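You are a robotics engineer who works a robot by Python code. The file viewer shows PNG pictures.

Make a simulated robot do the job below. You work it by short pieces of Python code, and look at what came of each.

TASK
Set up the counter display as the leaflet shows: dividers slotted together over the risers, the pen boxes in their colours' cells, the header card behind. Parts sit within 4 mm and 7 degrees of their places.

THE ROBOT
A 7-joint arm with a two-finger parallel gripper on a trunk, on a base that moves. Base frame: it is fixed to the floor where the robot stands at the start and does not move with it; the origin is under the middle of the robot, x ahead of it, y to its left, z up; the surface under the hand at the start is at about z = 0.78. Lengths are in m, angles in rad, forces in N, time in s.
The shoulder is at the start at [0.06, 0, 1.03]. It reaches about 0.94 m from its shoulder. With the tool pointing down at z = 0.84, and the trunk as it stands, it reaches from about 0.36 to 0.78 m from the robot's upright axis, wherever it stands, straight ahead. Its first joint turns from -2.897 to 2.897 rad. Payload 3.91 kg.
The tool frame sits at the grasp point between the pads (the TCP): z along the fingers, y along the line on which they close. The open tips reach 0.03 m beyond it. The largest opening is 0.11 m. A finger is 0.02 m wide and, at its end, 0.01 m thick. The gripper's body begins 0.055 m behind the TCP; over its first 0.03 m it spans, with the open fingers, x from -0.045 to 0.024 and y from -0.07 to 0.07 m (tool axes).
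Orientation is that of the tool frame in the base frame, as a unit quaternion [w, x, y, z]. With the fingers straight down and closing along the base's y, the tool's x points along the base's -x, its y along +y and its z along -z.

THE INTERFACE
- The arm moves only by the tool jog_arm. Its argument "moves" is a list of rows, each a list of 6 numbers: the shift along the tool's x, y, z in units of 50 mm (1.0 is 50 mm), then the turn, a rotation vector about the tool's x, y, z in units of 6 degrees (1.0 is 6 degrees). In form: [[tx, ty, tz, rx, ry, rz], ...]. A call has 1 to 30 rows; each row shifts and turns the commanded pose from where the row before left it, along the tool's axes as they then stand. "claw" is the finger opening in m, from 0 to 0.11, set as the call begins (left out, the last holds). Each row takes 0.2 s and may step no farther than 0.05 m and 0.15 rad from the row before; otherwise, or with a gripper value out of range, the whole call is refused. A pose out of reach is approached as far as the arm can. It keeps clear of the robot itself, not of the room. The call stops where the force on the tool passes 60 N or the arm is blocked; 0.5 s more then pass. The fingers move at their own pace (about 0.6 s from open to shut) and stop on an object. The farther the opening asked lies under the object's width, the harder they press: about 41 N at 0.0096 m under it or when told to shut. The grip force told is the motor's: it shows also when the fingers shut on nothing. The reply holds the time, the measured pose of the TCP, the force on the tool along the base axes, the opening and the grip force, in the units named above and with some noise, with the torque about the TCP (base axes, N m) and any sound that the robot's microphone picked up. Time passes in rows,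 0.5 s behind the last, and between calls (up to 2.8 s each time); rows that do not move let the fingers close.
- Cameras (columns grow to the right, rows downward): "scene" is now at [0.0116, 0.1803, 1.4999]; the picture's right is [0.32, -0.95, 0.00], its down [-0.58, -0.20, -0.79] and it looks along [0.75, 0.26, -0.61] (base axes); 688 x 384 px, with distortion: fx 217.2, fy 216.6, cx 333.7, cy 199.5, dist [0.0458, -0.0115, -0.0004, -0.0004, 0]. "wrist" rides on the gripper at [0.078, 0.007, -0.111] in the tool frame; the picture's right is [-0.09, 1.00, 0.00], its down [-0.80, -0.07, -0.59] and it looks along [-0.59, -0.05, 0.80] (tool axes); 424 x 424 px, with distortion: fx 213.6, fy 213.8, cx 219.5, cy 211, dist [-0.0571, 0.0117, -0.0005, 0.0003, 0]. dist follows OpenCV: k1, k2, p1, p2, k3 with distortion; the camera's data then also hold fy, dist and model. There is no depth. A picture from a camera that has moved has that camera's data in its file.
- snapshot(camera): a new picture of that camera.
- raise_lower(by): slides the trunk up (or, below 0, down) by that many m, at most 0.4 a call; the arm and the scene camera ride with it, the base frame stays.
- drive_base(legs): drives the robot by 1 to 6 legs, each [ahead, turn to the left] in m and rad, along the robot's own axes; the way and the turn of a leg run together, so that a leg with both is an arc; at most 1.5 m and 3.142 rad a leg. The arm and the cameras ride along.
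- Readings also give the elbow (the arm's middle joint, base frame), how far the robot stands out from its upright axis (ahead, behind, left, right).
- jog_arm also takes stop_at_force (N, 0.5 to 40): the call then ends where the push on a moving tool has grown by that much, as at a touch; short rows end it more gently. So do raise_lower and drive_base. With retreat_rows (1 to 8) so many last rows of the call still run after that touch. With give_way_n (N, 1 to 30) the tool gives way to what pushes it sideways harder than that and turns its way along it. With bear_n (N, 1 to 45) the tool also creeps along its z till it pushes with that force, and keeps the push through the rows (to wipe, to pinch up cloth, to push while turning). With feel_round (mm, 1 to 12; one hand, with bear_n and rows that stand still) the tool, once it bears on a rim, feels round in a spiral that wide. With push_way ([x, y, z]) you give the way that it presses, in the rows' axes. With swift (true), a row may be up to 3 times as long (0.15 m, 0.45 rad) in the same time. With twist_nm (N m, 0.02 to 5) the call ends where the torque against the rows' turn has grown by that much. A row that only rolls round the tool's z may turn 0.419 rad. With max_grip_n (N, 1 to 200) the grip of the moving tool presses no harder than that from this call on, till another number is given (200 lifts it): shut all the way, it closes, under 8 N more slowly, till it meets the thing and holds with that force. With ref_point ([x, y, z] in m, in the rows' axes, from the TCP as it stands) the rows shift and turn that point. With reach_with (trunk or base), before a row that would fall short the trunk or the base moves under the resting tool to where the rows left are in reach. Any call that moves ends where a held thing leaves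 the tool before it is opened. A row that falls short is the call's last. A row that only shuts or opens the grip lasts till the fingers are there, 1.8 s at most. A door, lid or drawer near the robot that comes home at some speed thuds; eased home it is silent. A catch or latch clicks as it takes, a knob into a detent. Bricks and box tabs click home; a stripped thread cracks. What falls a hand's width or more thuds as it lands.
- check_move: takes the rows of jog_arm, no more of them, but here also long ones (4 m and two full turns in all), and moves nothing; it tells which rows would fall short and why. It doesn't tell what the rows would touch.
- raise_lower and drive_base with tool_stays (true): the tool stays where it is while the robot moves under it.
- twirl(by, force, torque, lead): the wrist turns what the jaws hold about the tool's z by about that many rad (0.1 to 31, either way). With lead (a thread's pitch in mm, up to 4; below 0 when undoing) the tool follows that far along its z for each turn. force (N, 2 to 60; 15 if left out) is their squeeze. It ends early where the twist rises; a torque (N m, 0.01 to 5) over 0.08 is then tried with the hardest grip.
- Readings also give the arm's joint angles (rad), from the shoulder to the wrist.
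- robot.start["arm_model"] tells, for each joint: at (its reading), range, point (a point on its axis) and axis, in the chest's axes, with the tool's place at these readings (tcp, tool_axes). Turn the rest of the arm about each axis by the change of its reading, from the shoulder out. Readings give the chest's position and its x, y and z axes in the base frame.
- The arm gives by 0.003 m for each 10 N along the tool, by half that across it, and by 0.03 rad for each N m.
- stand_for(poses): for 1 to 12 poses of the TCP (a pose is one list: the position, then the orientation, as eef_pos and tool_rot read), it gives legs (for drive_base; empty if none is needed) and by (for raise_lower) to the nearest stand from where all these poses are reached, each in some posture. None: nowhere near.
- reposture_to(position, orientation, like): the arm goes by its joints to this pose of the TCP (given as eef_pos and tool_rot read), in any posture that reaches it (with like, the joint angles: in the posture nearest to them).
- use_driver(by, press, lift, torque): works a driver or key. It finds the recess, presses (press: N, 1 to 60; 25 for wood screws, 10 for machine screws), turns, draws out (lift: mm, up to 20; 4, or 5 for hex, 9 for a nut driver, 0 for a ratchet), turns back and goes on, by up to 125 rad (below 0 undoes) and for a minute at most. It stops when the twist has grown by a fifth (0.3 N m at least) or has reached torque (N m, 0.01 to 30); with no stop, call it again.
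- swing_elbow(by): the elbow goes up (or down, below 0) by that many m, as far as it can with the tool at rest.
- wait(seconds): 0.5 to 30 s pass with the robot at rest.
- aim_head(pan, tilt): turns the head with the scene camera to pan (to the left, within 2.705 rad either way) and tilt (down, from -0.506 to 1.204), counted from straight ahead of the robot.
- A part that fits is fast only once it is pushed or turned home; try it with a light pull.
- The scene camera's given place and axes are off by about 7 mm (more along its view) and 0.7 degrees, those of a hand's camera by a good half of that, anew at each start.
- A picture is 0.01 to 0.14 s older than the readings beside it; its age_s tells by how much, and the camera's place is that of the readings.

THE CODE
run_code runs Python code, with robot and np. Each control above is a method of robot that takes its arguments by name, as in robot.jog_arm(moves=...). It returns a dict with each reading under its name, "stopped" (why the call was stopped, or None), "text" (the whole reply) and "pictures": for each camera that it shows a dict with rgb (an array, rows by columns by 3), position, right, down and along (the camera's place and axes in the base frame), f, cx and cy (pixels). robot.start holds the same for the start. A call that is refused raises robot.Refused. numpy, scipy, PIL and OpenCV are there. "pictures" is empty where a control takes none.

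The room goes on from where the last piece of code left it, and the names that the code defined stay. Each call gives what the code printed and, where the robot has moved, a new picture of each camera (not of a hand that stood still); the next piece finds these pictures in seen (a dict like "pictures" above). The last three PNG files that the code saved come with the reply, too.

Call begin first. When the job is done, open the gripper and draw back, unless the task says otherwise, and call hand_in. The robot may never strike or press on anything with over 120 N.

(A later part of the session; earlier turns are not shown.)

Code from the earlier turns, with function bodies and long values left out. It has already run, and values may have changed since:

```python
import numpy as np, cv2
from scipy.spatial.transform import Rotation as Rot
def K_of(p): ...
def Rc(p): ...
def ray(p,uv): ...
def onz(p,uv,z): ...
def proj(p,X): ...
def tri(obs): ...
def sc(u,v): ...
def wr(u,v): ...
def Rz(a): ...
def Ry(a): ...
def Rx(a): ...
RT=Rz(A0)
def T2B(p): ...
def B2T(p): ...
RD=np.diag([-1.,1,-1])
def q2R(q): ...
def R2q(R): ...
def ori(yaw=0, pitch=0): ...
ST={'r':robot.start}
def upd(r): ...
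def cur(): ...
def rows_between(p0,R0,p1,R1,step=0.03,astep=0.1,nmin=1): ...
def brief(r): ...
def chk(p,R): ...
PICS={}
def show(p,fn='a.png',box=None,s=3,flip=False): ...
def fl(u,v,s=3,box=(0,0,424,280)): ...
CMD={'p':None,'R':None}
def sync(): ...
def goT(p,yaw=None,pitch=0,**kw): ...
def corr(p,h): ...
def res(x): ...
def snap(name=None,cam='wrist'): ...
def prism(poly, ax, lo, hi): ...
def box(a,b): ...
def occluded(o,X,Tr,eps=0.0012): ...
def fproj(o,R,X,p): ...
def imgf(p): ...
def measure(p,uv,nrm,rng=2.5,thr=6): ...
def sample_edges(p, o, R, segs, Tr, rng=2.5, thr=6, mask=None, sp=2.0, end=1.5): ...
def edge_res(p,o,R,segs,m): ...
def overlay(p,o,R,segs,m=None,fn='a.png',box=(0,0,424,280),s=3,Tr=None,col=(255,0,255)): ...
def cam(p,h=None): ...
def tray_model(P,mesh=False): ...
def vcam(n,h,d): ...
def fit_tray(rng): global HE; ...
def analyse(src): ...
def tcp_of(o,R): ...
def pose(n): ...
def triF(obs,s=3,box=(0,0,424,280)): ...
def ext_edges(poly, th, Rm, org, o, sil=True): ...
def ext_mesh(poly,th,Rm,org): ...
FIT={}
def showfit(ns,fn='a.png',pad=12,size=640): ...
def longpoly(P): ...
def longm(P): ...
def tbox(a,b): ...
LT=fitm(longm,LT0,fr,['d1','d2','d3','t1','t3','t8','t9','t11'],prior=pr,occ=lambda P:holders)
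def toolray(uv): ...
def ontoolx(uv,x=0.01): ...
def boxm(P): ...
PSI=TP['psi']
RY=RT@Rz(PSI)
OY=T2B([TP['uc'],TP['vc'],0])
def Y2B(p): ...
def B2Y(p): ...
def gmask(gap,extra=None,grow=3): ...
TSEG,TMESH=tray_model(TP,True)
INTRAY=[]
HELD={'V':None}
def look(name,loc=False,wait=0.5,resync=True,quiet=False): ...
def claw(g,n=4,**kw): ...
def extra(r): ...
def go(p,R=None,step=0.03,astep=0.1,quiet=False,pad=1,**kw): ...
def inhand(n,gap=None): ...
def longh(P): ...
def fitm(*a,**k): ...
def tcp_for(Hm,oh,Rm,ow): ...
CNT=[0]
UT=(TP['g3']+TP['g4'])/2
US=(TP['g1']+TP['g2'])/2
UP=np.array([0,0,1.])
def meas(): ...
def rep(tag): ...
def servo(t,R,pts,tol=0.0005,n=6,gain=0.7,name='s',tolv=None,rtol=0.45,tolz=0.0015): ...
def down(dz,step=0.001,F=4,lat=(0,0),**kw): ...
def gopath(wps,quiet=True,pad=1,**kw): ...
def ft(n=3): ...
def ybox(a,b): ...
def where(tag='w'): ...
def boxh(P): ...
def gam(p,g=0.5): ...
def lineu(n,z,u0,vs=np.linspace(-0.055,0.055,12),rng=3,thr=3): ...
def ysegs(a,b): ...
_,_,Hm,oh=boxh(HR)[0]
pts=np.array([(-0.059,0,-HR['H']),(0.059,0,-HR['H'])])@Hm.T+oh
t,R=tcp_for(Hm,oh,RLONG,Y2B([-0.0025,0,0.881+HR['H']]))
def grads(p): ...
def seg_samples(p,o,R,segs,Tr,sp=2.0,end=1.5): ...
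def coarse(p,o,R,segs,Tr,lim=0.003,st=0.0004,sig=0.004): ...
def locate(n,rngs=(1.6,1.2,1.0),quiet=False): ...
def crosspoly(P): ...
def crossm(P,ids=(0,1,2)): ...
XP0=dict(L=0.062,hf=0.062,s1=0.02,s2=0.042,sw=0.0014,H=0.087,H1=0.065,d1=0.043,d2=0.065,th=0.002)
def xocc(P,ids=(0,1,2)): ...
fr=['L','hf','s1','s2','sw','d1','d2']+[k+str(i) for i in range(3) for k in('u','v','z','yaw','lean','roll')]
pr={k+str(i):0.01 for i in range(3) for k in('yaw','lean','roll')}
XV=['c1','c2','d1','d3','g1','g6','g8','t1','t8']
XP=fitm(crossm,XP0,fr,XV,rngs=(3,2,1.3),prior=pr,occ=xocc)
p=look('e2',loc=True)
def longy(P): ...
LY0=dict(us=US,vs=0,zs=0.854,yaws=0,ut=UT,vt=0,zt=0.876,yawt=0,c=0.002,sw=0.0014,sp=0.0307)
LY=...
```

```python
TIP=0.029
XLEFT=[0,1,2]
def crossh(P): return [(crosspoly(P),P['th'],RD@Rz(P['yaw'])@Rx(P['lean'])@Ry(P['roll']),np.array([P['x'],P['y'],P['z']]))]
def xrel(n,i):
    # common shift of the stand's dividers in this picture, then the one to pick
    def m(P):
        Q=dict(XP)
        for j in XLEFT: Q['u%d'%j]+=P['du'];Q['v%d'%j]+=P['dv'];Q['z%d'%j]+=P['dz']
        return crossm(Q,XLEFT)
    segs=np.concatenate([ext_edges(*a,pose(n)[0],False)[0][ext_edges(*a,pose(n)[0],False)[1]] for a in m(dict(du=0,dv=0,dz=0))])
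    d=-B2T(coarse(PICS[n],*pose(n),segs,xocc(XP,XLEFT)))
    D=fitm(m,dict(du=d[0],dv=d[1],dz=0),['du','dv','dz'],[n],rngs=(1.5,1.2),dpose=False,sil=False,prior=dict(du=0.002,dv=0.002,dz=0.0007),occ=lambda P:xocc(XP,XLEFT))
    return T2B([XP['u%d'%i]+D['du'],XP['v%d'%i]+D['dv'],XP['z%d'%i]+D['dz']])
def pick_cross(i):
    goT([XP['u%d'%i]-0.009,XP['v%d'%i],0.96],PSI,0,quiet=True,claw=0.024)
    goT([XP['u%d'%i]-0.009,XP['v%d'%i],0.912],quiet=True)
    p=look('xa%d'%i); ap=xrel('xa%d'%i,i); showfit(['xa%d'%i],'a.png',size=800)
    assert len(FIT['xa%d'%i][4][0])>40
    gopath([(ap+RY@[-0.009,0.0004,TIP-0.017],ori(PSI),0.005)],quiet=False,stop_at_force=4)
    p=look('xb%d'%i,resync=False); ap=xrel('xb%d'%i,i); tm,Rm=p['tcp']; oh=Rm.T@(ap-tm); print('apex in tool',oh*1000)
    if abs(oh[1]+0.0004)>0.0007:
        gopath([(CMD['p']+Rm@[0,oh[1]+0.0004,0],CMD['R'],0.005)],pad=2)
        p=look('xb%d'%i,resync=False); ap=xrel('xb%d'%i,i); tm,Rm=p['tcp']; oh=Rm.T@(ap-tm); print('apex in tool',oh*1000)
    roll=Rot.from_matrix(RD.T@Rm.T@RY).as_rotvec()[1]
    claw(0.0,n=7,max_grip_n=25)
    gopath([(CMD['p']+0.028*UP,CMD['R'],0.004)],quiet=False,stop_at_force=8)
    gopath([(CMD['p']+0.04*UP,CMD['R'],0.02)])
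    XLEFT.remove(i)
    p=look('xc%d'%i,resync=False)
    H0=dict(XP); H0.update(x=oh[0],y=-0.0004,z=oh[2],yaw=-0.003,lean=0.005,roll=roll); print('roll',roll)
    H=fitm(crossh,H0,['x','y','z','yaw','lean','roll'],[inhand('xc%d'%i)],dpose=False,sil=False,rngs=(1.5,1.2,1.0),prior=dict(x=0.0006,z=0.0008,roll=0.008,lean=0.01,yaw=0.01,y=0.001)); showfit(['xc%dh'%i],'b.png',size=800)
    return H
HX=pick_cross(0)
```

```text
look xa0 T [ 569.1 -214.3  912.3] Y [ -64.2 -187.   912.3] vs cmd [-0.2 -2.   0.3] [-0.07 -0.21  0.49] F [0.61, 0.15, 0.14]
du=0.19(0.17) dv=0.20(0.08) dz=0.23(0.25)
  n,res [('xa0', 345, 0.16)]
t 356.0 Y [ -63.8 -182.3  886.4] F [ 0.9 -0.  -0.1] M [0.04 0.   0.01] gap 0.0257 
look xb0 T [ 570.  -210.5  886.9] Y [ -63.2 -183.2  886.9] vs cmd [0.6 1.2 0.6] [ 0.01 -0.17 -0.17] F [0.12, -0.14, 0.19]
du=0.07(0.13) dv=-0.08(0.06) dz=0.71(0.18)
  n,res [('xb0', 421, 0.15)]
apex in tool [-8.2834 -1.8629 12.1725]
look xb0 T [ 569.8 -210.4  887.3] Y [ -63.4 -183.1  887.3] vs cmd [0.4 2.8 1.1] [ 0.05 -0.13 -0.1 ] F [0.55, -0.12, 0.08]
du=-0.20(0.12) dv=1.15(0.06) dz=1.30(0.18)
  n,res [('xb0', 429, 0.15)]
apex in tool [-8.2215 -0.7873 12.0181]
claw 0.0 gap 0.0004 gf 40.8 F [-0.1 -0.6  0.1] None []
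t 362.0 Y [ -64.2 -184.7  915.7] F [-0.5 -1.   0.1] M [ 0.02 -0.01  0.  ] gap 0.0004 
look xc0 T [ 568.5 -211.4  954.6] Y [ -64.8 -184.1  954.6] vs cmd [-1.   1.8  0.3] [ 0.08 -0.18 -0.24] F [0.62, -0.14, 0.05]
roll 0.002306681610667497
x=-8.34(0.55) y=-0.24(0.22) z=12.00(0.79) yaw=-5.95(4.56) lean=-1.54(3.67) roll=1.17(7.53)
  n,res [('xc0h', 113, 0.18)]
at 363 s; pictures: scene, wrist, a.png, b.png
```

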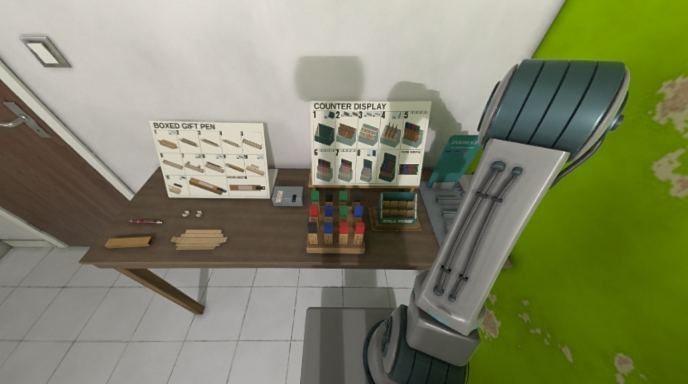

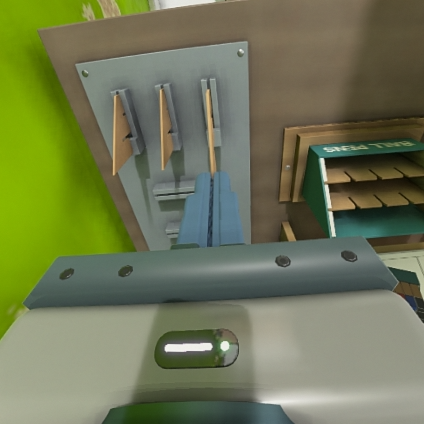

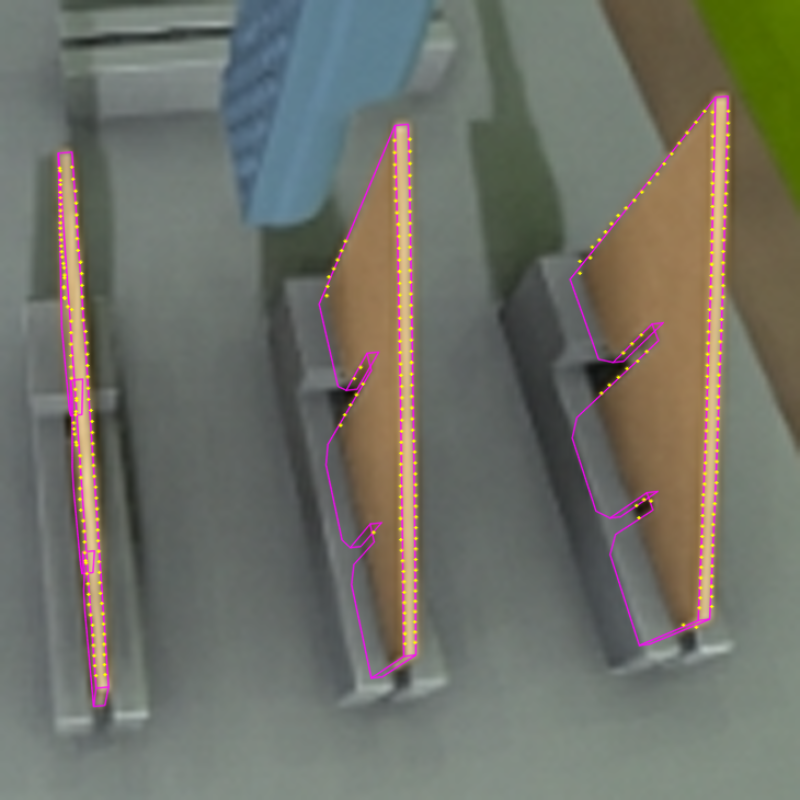

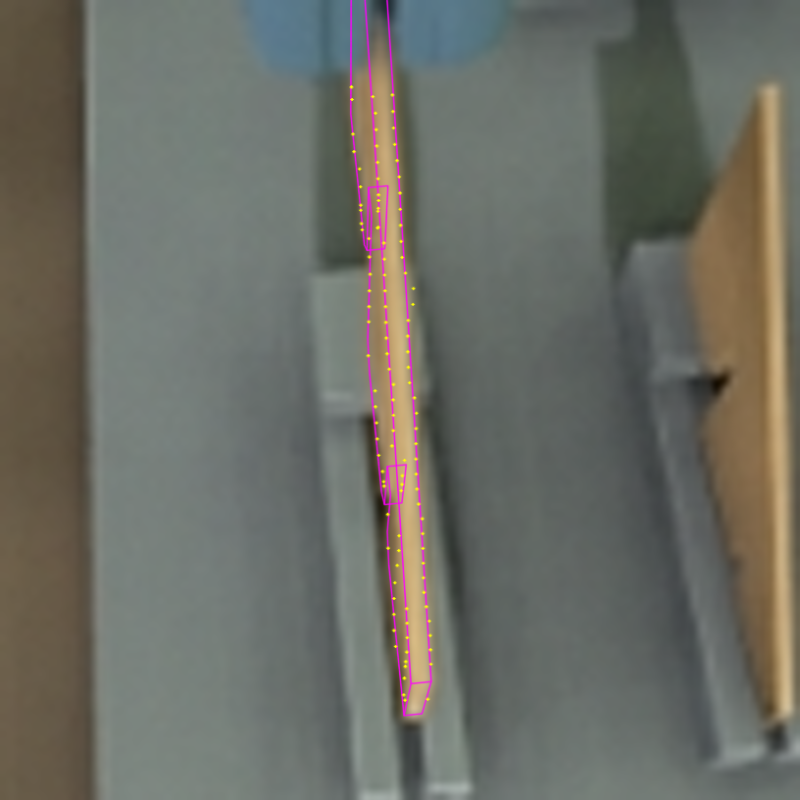

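```python
_se=sample_edges
SE={'end':1.5}
def sample_edges(p,o,R,segs,Tr,rng=2.5,thr=6,mask=None,sp=2.0,end=None):
    return _se(p,o,R,segs,Tr,rng,thr,mask,sp,SE['end'] if end is None else end)
def crossfit(H,names):
    SE['end']=0.7
    try: return fitm(crossh,H,['x','y','z','yaw','lean','roll'],[inhand(n) for n in names],dpose=False,sil=False,rngs=(1.5,1.2,1.0),prior=dict(x=0.0006,z=0.0008,roll=0.008,lean=0.01,yaw=0.01,y=0.001))
    finally: SE['end']=1.5
def carry_cross(i,vs):
    global HX,Hm,oh,pts,t,R
    c=B2T(CMD['p']); goT([c[0]+0.01,c[1],1.01],quiet=True)
    go(Y2B([0.021,vs,1.01]),quiet=True); go(Y2B([0.021,vs,0.992]),quiet=True)
    HELD['V']=[ext_edges(*crossh(HX)[0],None).reshape(-1,3)]
    p=look('xd%d'%i,loc=True)
    HX=crossfit(HX,['xc%d'%i,'xd%d'%i]); showfit(['xd%dh'%i],'a.png',size=800)
    _,_,Hm,oh=crossh(HX)[0]
    pts=np.array([(-HX['s2'],0,-0.087),(-HX['s1'],0,-0.087)])@Hm.T+oh
    t,R=tcp_for(Hm,oh,RY,Y2B([UT+HX['s1']-0.0003,vs,0.881+0.087]))
    go(t,R,step=0.01,quiet=True)
    nm=servo(t,R,pts,rtol=0.4); show(PICS[nm],'b.png',flip=True,box=(130,40,310,240),s=5)
VSL=[-0.00055+0.0309,-0.00055,-0.00055-0.0309]
carry_cross(0,VSL[0])
```

```text
loc xd0 n 379 res 0.12 d [ 0.48 -0.39  1.1 ] [-0.03  0.01  0.  ] nest [0.41 0.39 0.03]
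look xd0 T [654.    4.3 992.4] Y [ 22.   31.1 992.4] vs cmd [1.  0.8 0.4] [-0.02 -0.15 -0.18] F [-0.2, 0.25, 0.11]
x=-8.14(0.46) y=-0.26(0.16) z=11.99(0.78) yaw=-7.24(3.32) lean=-1.96(2.58) roll=4.30(6.10)
  n,res [('xc0h', 121, 0.19), ('xd0h', 117, 0.19)]
s49 e mm [[0.26, 0.22, 0.42], [0.26, 0.2, 0.4]] rot deg [-0.11  0.04 -0.05] n 384
at 369 s; pictures: scene, wrist, a.png, b.png
```

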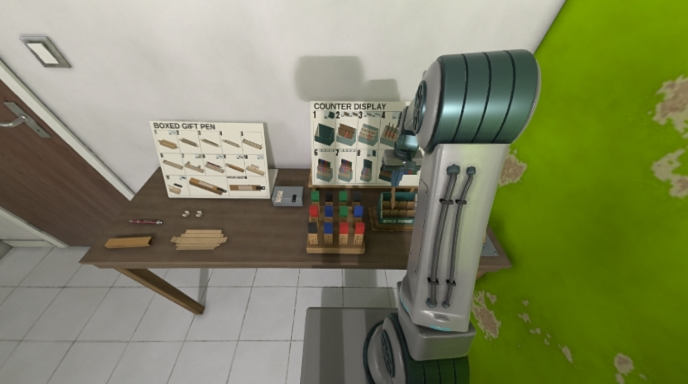

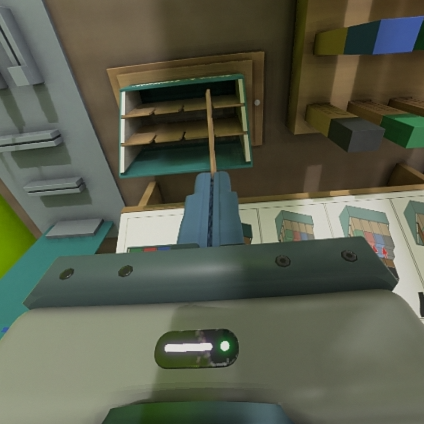

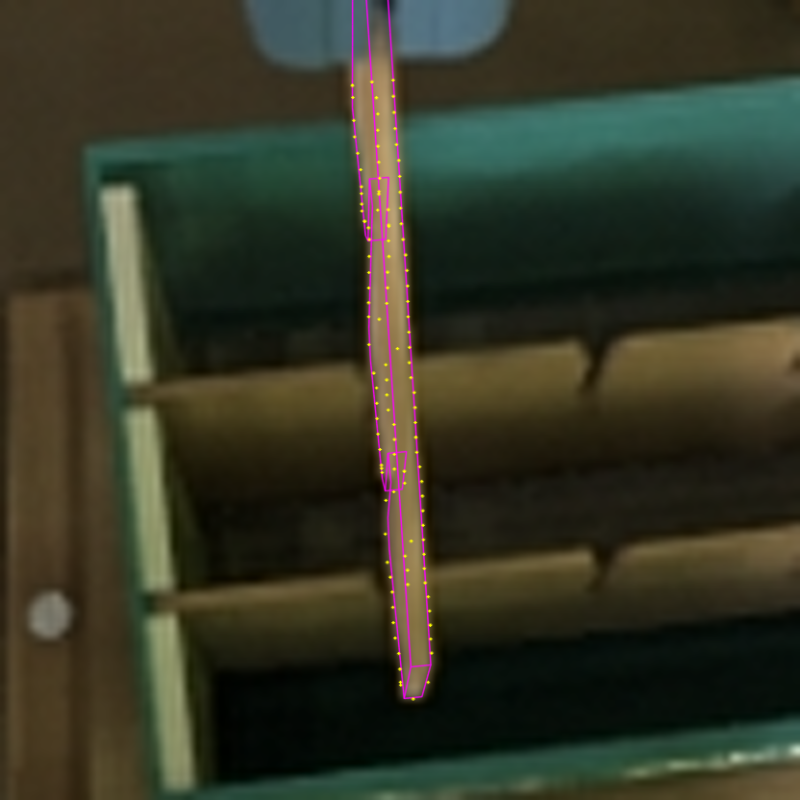

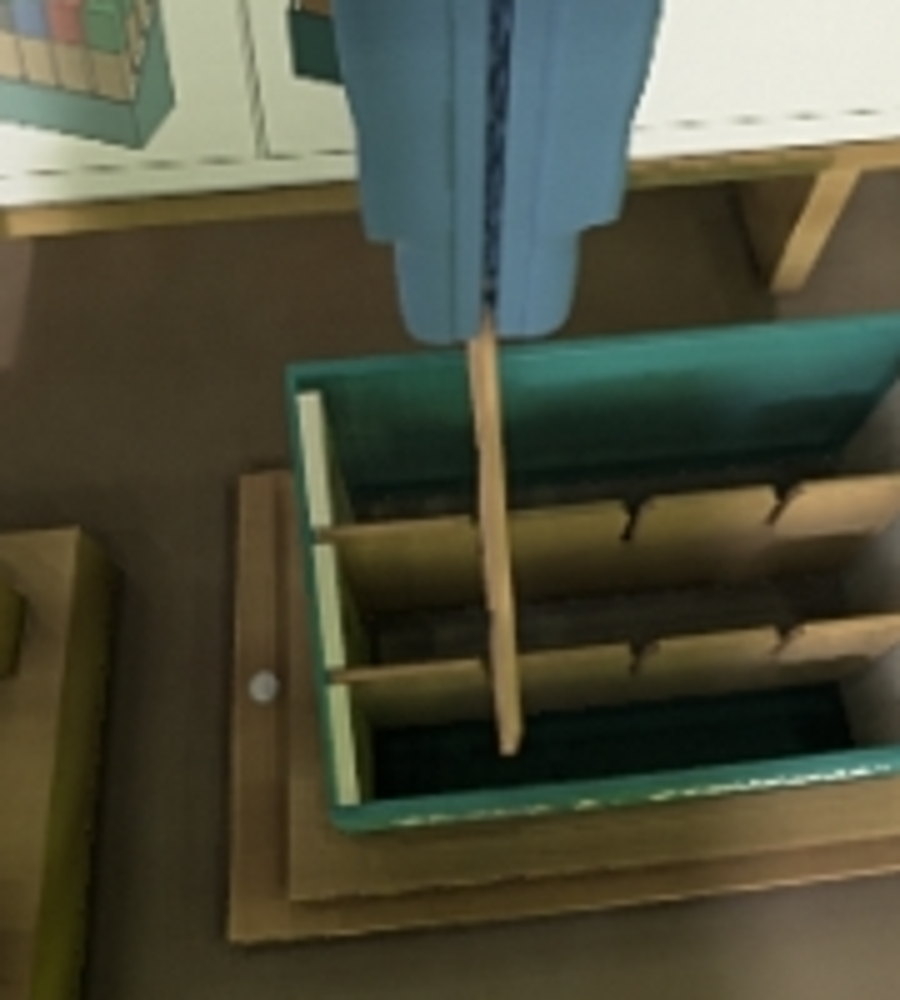

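```python
def insert_cross(vs):
    global t,R
    r=down(0.042,step=0.002,F=3); X=where()
    if r['stopped']: return False
    t,R=tcp_for(Hm,oh,RY,Y2B([UT+HX['s1'],vs,0.839+0.087]))
    servo(t,R,pts,rtol=0.6,tolz=0.002)
    X=where()
    r=down(X[:,2].mean()-0.8105+0.004,step=0.001,F=3.5); ft(1); X=where()
    show(ST['last'],'a.png',flip=True,box=(110,20,350,240),s=5)
    return X[:,2].mean()<0.813
print(insert_cross(VSL[0]))
```

```text
t 373.9 Y [ 20.3  30.1 937.5] F [ 0.1 -0.   0. ] M [-0.01 -0.03  0.02] gap 0.0004 
  pts [[-12.9, 30.5, 839.6], [9.2, 30.4, 839.5]] nest [ 0.45  0.41 -0.34]
s51 e mm [[0.09, 0.09, 0.73], [0.09, 0.05, 0.71]] rot deg [-0.18  0.03 -0.11] n 452
  pts [[-12.8, 30.4, 839.7], [9.3, 30.4, 839.7]] nest [ 0.46  0.42 -0.41]
t 381.2 Y [ 21.   30.4 908.6] F [-0.3 -0.4  1.1] M [-0.01  0.02  0.04] gap 0.0004 ['stopped in row 30: the force on the tool changed by as much ']
  F [ 0.12 -0.26  0.4 ] M [ 0.018 -0.008  0.01 ]
  pts [[-12.4, 30.2, 810.0], [9.7, 30.3, 809.9]] nest [0.06 0.24 1.33]
True
at 382 s; pictures: scene, wrist, a.png
```

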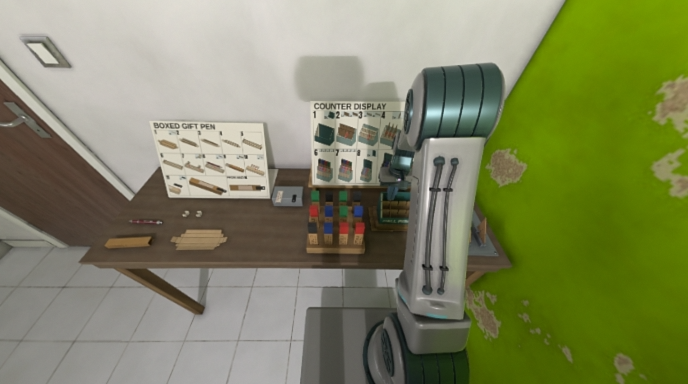

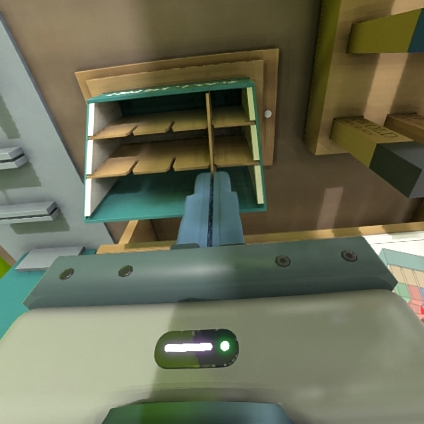

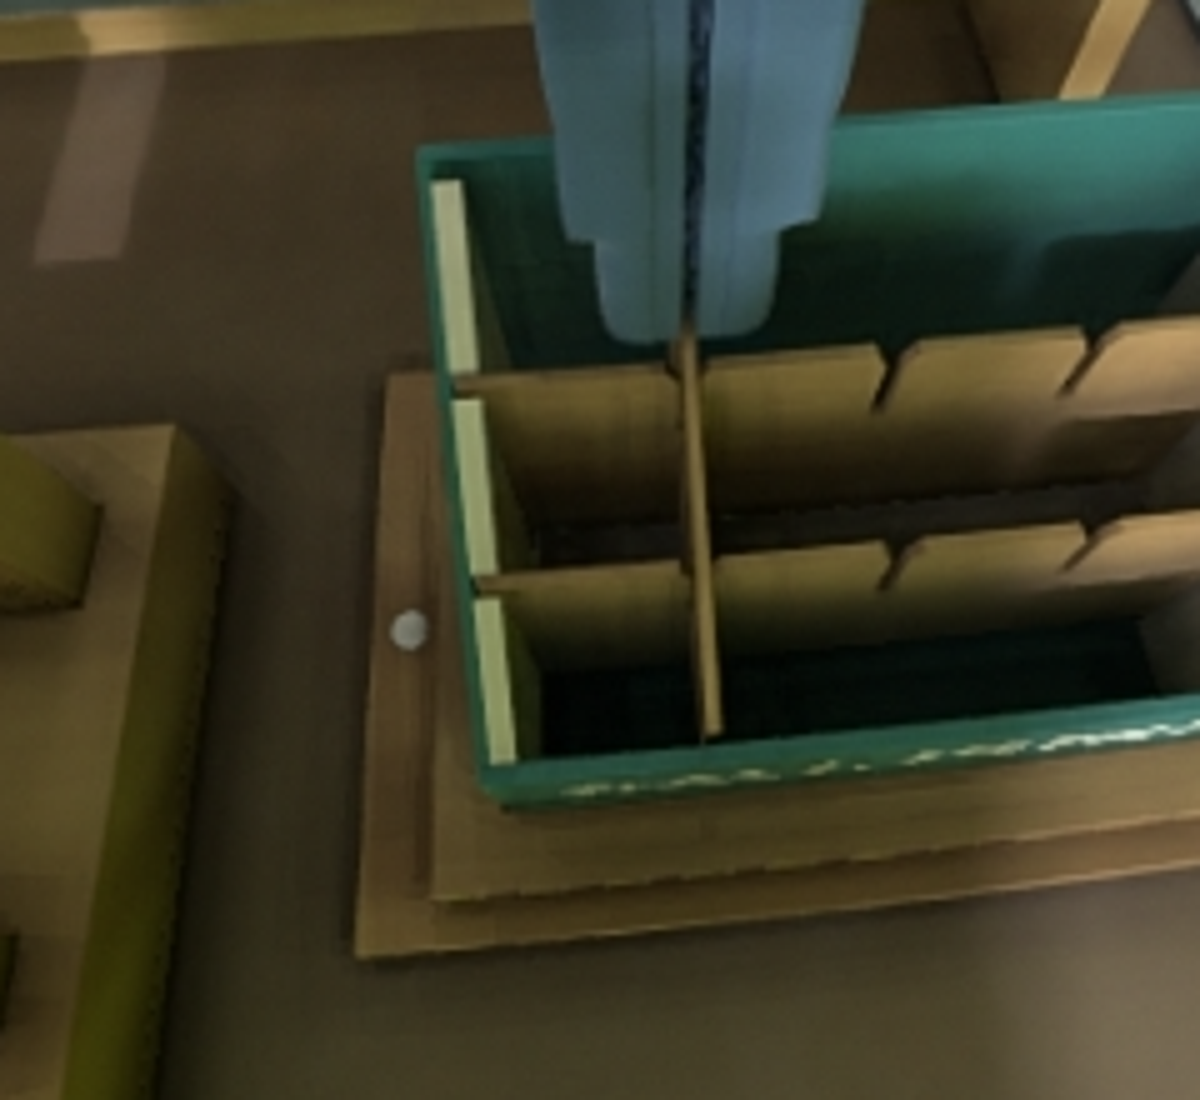

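```python
def release_cross(vs):
    claw(0.010); HELD['V']=None
    gopath([(CMD['p']+0.025*UP,CMD['R'],0.005),(CMD['p']+0.06*UP,CMD['R'],0.02)])
    INTRAY.append(prism(np.array([(-0.0325,0.8105),(0.0295,0.8325),(0.0295,0.897),(-0.0325,0.835)]),1,vs-0.001,vs+0.001)@RY.T+OY)
    CNT[0]+=1; look('y%d'%CNT[0],loc=True)
release_cross(VSL[0])
HX=pick_cross(1)
carry_cross(1,VSL[1])
```

```text
claw 0.01 gap 0.0091 gf 0.1 F [ 0.2 -0.2  0.1] None []
loc y54 n 399 res 0.14 d [-0.1   0.17 -0.08] [-0.01  0.    0.03] nest [0.   0.27 1.26]
look y54 T [652.6   3.6 968.5] Y [ 20.6  30.4 968.5] vs cmd [-0.4 -0.1 -0.4] [-0.16  0.07  0.04] F [0.05, 0.03, -0.13]
look xa1 T [ 568.  -261.9  911. ] Y [ -65.5 -234.6  911. ] vs cmd [-1.6  0.2 -1. ] [ 0.14 -0.21 -0.05] F [-0.01, 0.16, 0.32]
du=-0.90(0.28) dv=-0.00(0.09) dz=0.15(0.40)
  n,res [('xa1', 233, 0.17)]
t 390.7 Y [ -63.8 -235.2  888.8] F [-0.3  0.1  0.3] M [-0.02  0.02 -0.02] gap 0.0241 
look xb1 T [ 571.4 -261.   887.6] Y [ -62.1 -233.8  887.6] vs cmd [2.7 0.7 1.2] [ 0.07  0.32 -0.14] F [0.47, 0.02, -0.2]
du=0.89(0.22) dv=0.56(0.07) dz=0.65(0.32)
  n,res [('xb1', 271, 0.13)]
apex in tool [-8.1702 -0.5679 12.6256]
claw 0.0 gap 0.0011 gf 23.2 F [ 0.1 -0.1  0. ] None []
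t 395.2 Y [ -65.  -234.1  913.9] F [-0.7  0.1  0. ] M [ 0.   -0.02 -0.01] gap 0.001 
look xc1 T [ 568.1 -262.1  955.2] Y [ -65.5 -234.8  955.2] vs cmd [-0.6 -0.3  0.8] [ 0.12  0.3  -0.14] F [0.15, 0.31, -0.26]
roll -0.005608805994030651
x=-8.24(0.54) y=-0.35(0.22) z=12.60(0.79) yaw=-4.01(4.67) lean=2.27(3.67) roll=-6.04(7.40)
  n,res [('xc1h', 112, 0.2)]
loc xd1 n 377 res 0.13 d [1.3  0.33 0.25] [-0.02 -0.03  0.08] nest [0.03 0.36 0.4 ]
look xd1 T [653.2 -26.9 992.5] Y [ 21.   -0.1 992.5] vs cmd [0.  0.5 0.5] [ 0.09  0.26 -0.09] F [0.11, -0.04, 0.44]
x=-8.20(0.44) y=-0.34(0.16) z=12.57(0.78) yaw=-5.88(3.34) lean=0.93(2.59) roll=-4.90(6.00)
  n,res [('xc1h', 121, 0.2), ('xd1h', 123, 0.18)]
s55 e mm [[0.83, 0.48, 0.32], [0.83, 0.54, 0.3]] rot deg [0.16 0.07 0.16] n 389
s56 e mm [[0.94, -0.47, 0.38], [0.94, -0.46, 0.36]] rot deg [0.13 0.04 0.03] n 384
s57 e mm [[0.01, -0.45, -0.06], [0.01, -0.4, -0.09]] rot deg [0.13 0.08 0.12] n 386
at 404 s; pictures: scene, wrist, a.png, b.png
```

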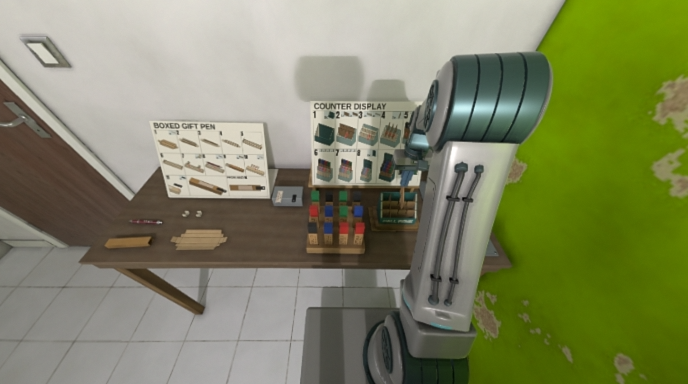

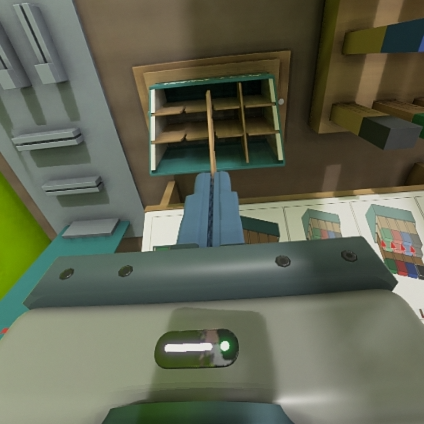

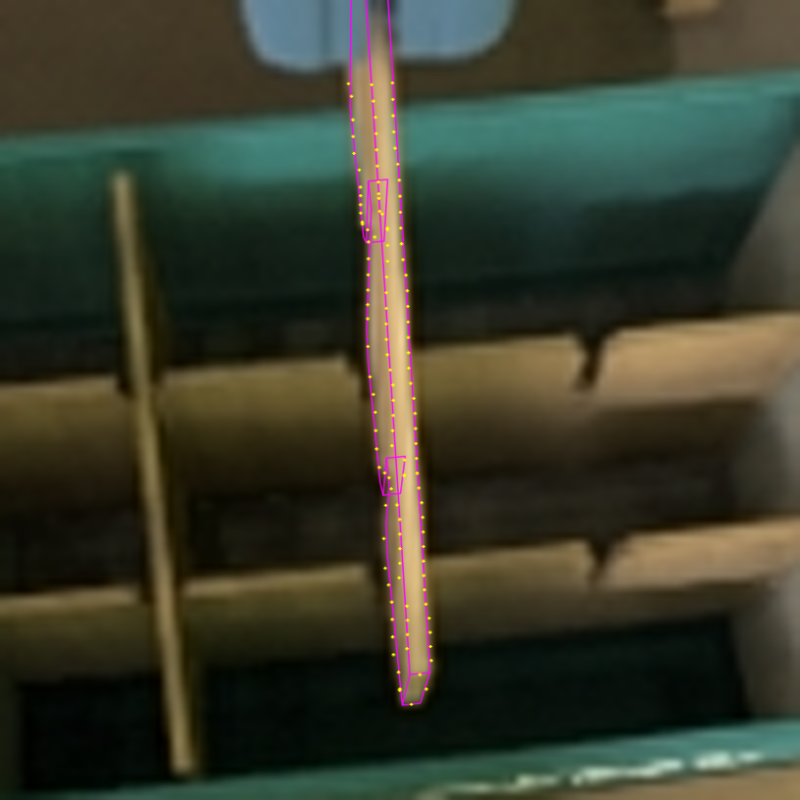

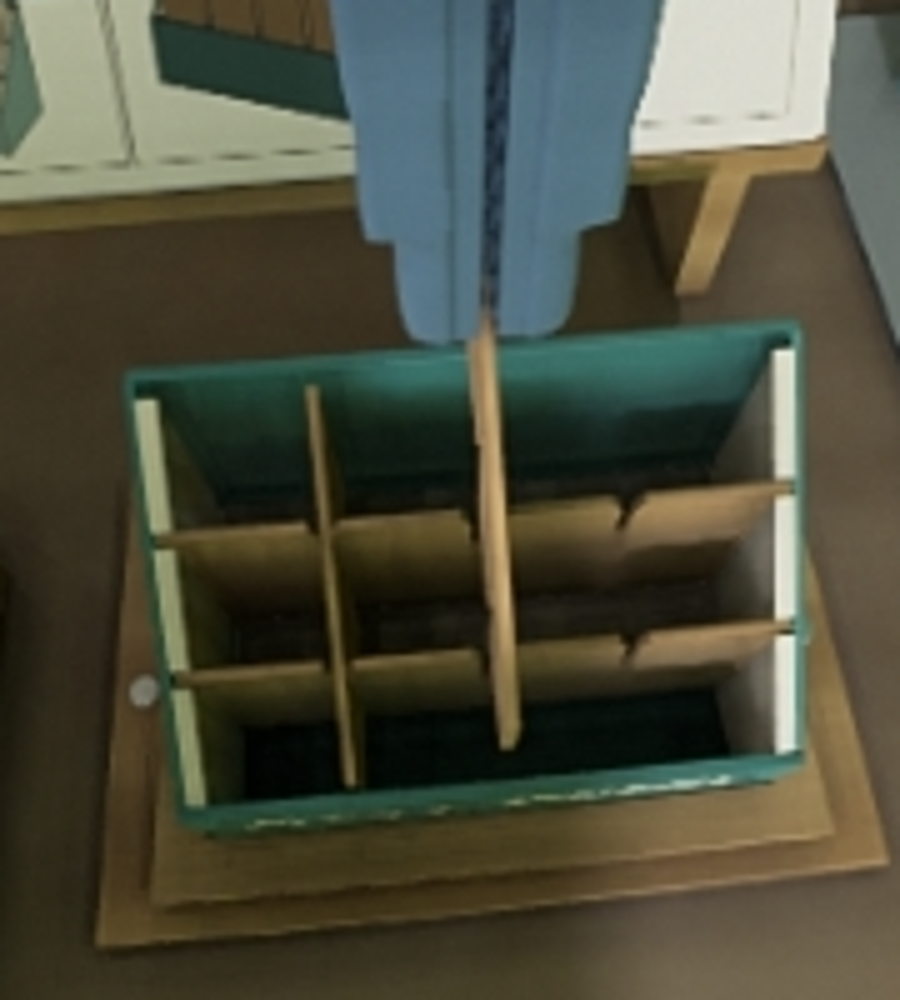

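```python
ok=insert_cross(VSL[1]); print(ok)
```

```text
t 408.5 Y [ 21.6  -1.5 938.1] F [-0.3  0.3  0.1] M [ 0.01 -0.03  0.01] gap 0.001 
  pts [[-12.6, -1.2, 838.5], [9.5, -1.2, 838.5]] nest [-0.3   0.31  0.04]
s59 e mm [[0.16, -0.73, -0.49], [0.16, -0.73, -0.5]] rot deg [0.03 0.04 0.  ] n 442
s60 e mm [[0.17, -0.72, -0.49], [0.17, -0.71, -0.51]] rot deg [0.03 0.04 0.01] n 445
s61 e mm [[0.16, -0.73, -0.49], [0.16, -0.72, -0.5]] rot deg [0.03 0.04 0.01] n 445
s62 e mm [[0.25, 0.38, -0.69], [0.25, 0.41, -0.7]] rot deg [0.14 0.03 0.07] n 447
  pts [[-12.6, -0.2, 838.3], [9.5, -0.1, 838.3]] nest [-0.24  0.46  0.87]
t 417.8 Y [ 20.1   0.7 910.2] F [-0.6  0.2  0.9] M [-0.01  0.02  0.01] gap 0.001 ['stopped in row 30: the force on the tool changed by as much ']
  F [-0.22 -0.02  0.19] M [0.011 0.028 0.02 ]
  pts [[-14.3, 0.6, 810.4], [7.8, 0.6, 810.4]] nest [-0.49  0.34  0.33]
True
at 418 s; pictures: scene, wrist, a.png
```

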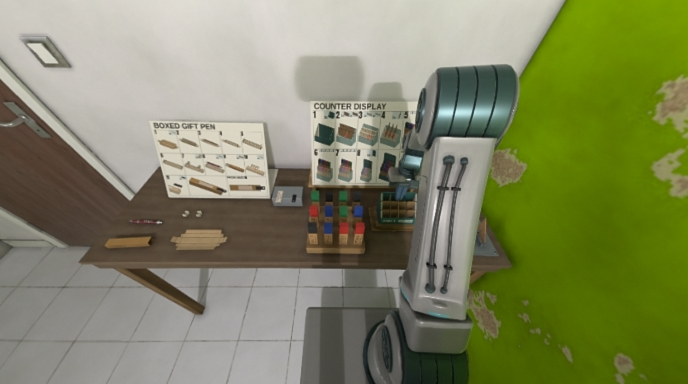

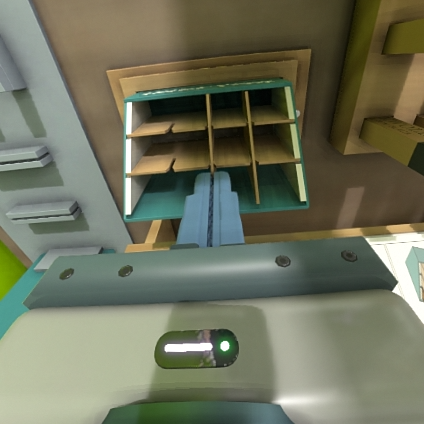

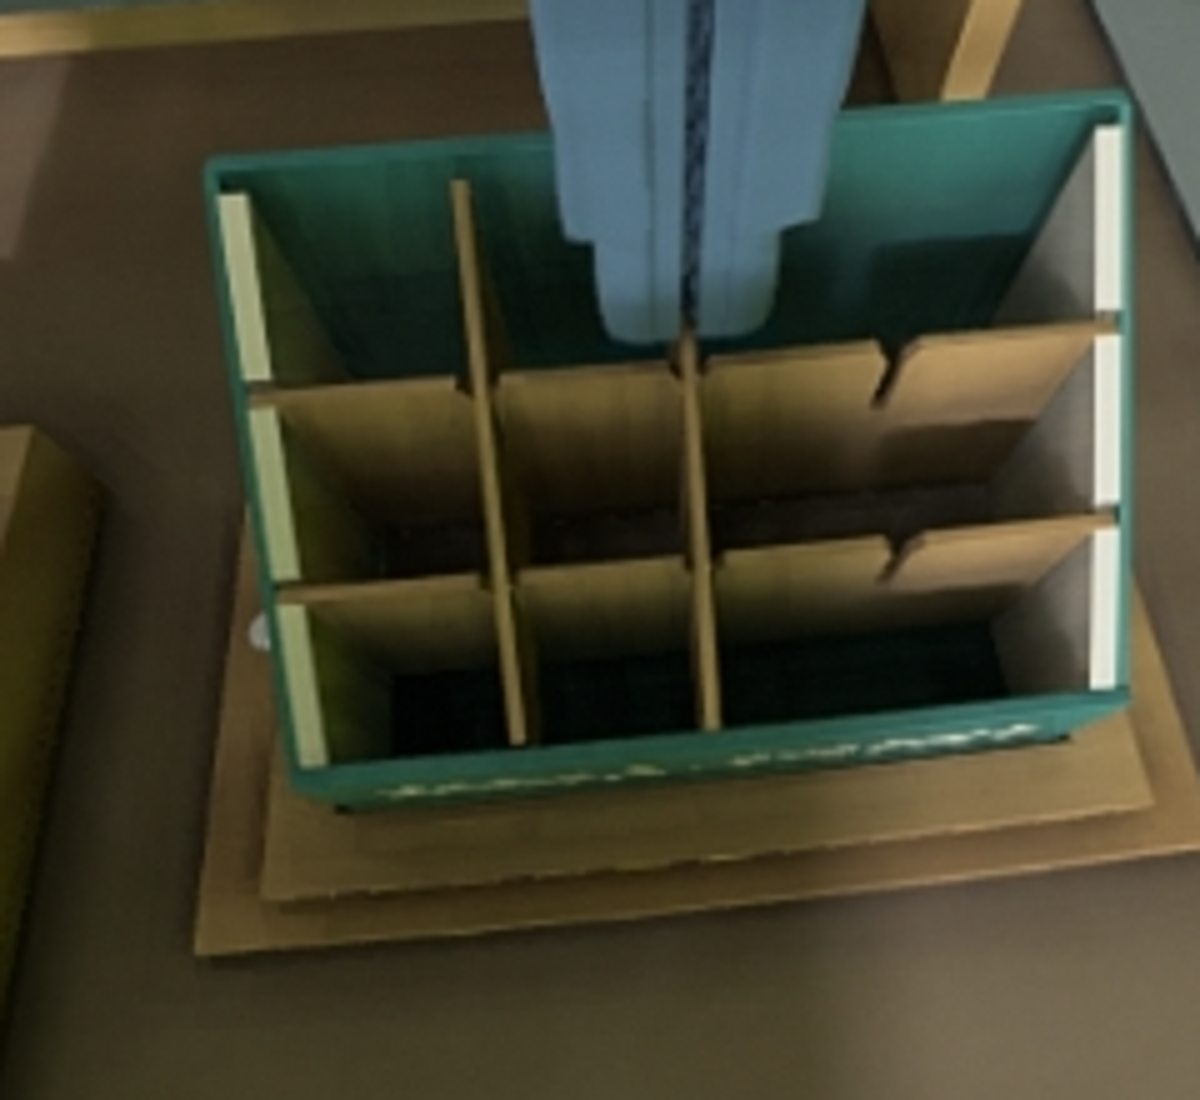

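```python
release_cross(VSL[1])
nm='y%d'%CNT[0]
LY2=fitm(longy,LY,['us','vs','ut','vt'],[nm],rngs=(2,1.3,1.0),dpose=False,prior=dict(us=0.0004,ut=0.0004),occ=lambda P:np.concatenate([TMESH,ybox((US-.0003,-.06,.79),(US+.0003,.06,.831))]+INTRAY[4:]))
VSL[2]=(LY2['vs']+LY2['vt'])/2-0.0309; print(VSL)
HX=pick_cross(2)
carry_cross(2,VSL[2])
```

```text
claw 0.01 gap 0.0096 gf 0.1 F [ 0.1  0.1 -0.1] None []
loc y65 n 407 res 0.11 d [-0.5   0.52  0.72] [-0.02 -0.01  0.01] nest [-0.25  0.47  0.25]
look y65 T [652.7 -25.6 968.9] Y [ 20.5   1.2 968.9] vs cmd [ 0.7 -0.  -2.6] [ 0.14 -0.01  0.04] F [0.39, -0.21, 0.07]
us=-12.51(0.09) vs=-0.52(0.69) ut=9.44(0.11) vt=-0.00(0.56)
  n,res [('y65', 142, 0.12)]
[0.030350000000000002, -0.00055, -0.03115967315475528]
look xa2 T [ 571.  -313.4  913. ] Y [ -62.8 -286.1  913. ] vs cmd [ 1.2 -1.7  1. ] [-0.13 -0.05 -0.07] F [0.21, -0.44, 0.14]
du=-0.17(1.80) dv=-0.20(0.11) dz=-0.02(0.70)
  n,res [('xa2', 113, 0.19)]
t 427.4 Y [ -65.2 -284.2  887.7] F [0.3 0.4 0.4] M [-0.02 -0.02  0.01] gap 0.0236 
look xb2 T [ 569.1 -312.2  887.4] Y [ -64.7 -284.9  887.4] vs cmd [-0.5 -0.7  0.5] [-0.28 -0.06 -0.09] F [0.38, 0.1, -0.33]
du=-0.55(1.93) dv=-1.58(0.12) dz=-0.00(0.70)
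  n,res [('xb2', 112, 0.13)]
apex in tool [-9.1187 -1.0281 12.5111]
claw 0.0 gap 0.0008 gf 40.7 F [-0.2 -0.8  0.2] None []
t 432.1 Y [ -64.6 -282.9  914.6] F [-0.8  0.2  0.5] M [-0.05 -0.04  0.02] gap 0.0008 
look xc2 T [ 570.  -309.1  953.8] Y [ -63.8 -281.8  953.8] vs cmd [ 0.4  2.4 -1. ] [-0.14 -0.13  0.01] F [0.04, -0.02, -0.04]
roll 0.001087655223663897
x=-9.24(0.57) y=-0.21(0.23) z=12.52(0.79) yaw=-7.38(4.82) lean=-1.61(4.66) roll=-0.18(7.69)
  n,res [('xc2h', 106, 0.2)]
loc xd2 n 384 res 0.11 d [-0.6   1.02  0.42] [ 0.   -0.01  0.02] nest [-0.38  0.49  0.66]
look xd2 T [652.8 -57.  991.5] Y [ 20.5 -30.2 991.5] vs cmd [-0.5  1.  -0.5] [-0.2  -0.08 -0.02] F [-0.08, -0.55, -0.3]
x=-9.48(0.42) y=-0.23(0.17) z=12.43(0.78) yaw=-7.90(3.37) lean=-2.22(2.92) roll=-2.71(6.09)
  n,res [('xc2h', 111, 0.2), ('xd2h', 121, 0.18)]
s66 e mm [[0.49, 0.09, 0.93], [0.49, 0.1, 0.85]] rot deg [0.1  0.21 0.03] n 378
at 439 s; pictures: scene, wrist, a.png, b.png
```

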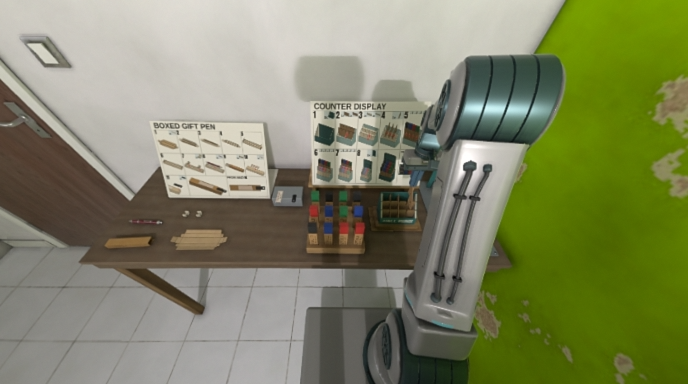

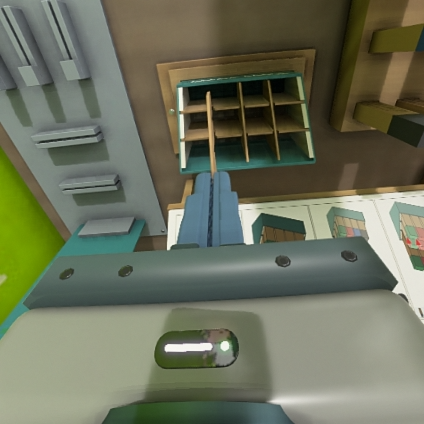

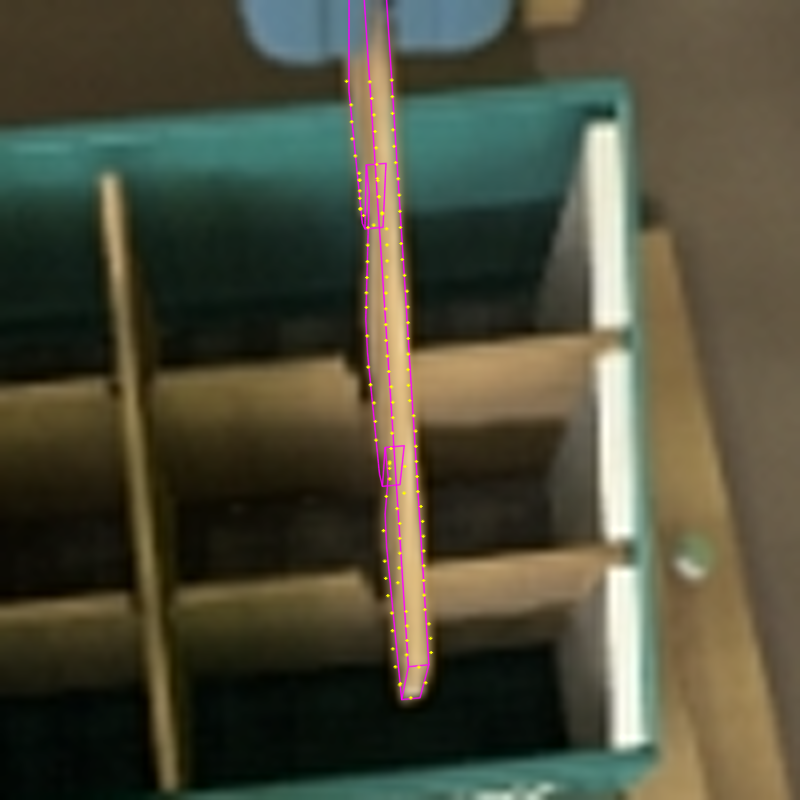

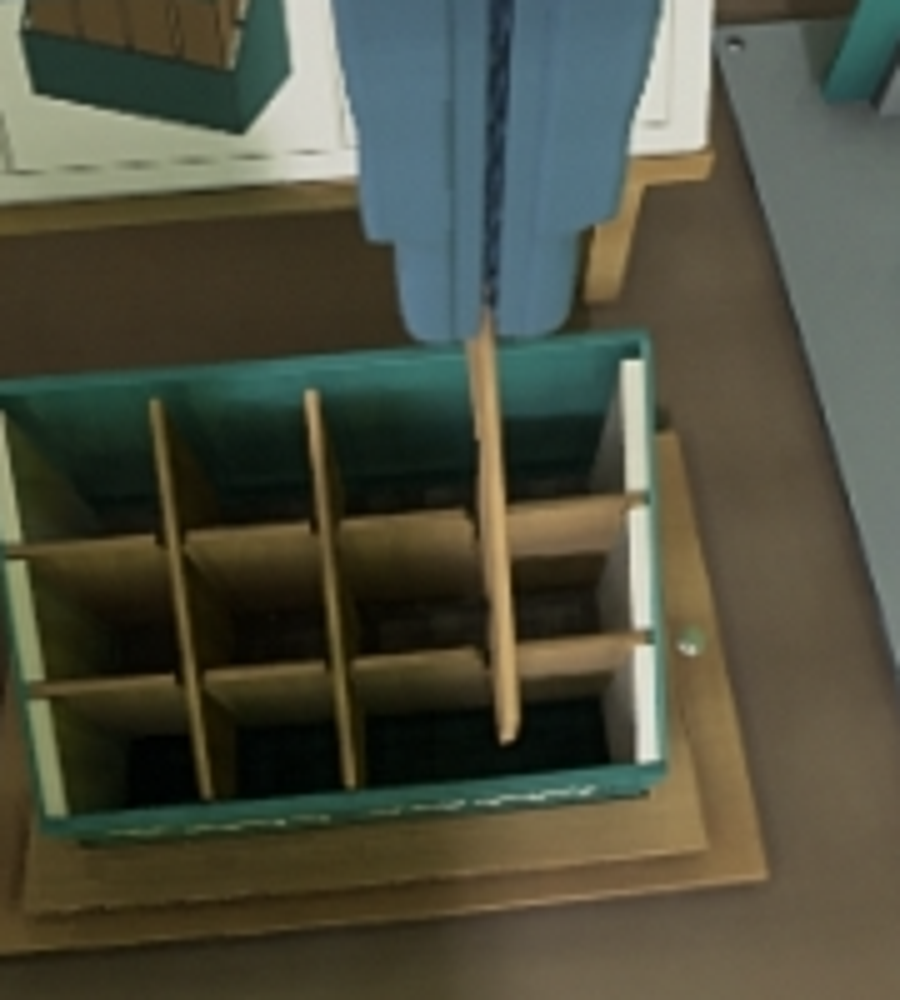

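```python
ok=insert_cross(VSL[2]); print(ok)
if ok:
    release_cross(VSL[2]); claw(0.11)
    go(Y2B([0.035,-0.01,0.945]),ori(PSI),quiet=True); p=look('e3',loc=True); show(p,'b.png',flip=True,box=(110,0,330,190),s=5)
```

```text
t 444.4 Y [ 17.9 -31.5 938.8] F [ 0.3 -0.1 -0. ] M [-0.01  0.05  0.01] gap 0.0008 
  pts [[-14.0, -31.4, 840.0], [8.1, -31.4, 840.0]] nest [-0.4   0.39  0.05]
s68 e mm [[-1.11, -0.25, 1.11], [-1.11, -0.25, 1.03]] rot deg [0.12 0.2  0.01] n 445
s69 e mm [[0.19, -0.24, -0.11], [0.19, -0.24, -0.19]] rot deg [0.11 0.22 0.01] n 444
  pts [[-12.7, -31.4, 838.9], [9.4, -31.4, 838.8]] nest [-0.35  0.46  0.64]
t 452.4 Y [ 21.2 -30.5 909.1] F [-0.2  0.5  0.8] M [-0.01 -0.02 -0.01] gap 0.0008 ['stopped in row 30: the force on the tool changed by as much ']
  F [-0.2  -0.19  0.35] M [0.026 0.011 0.01 ]
  pts [[-12.5, -30.4, 810.6], [9.6, -30.4, 810.6]] nest [-0.25  0.44  1.08]
True
claw 0.01 gap 0.0091 gf 0.0 F [-0.  -0.1 -0.1] None []
loc y72 n 394 res 0.12 d [ 0.11 -0.43 -0.3 ] [-0.03 -0.03  0.03] nest [-0.35  0.4   0.1 ]
look y72 T [653.5 -58.9 969.5] Y [ 21.1 -32.1 969.5] vs cmd [ 0.6 -1.1  0.3] [ 0.11  0.2  -0.03] F [0.02, 0.14, 0.26]
claw 0.11 gap 0.1099 gf 0.1 F [0.2 0.  0.1] None []
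loc e3 n 459 res 0.1 d [-0.29 -0.43  1.09] [-0.01 -0.02 -0.01] nest [-0.35  0.26 -0.13]
look e3 T [667.1 -36.2 945.5] Y [ 34.9  -9.4 945.5] vs cmd [-0.1  0.6  0.5] [ 0.16 -0.16 -0.09] F [-0.28, -0.15, -0.09]
at 460 s; pictures: scene, wrist, a.png, b.png
```

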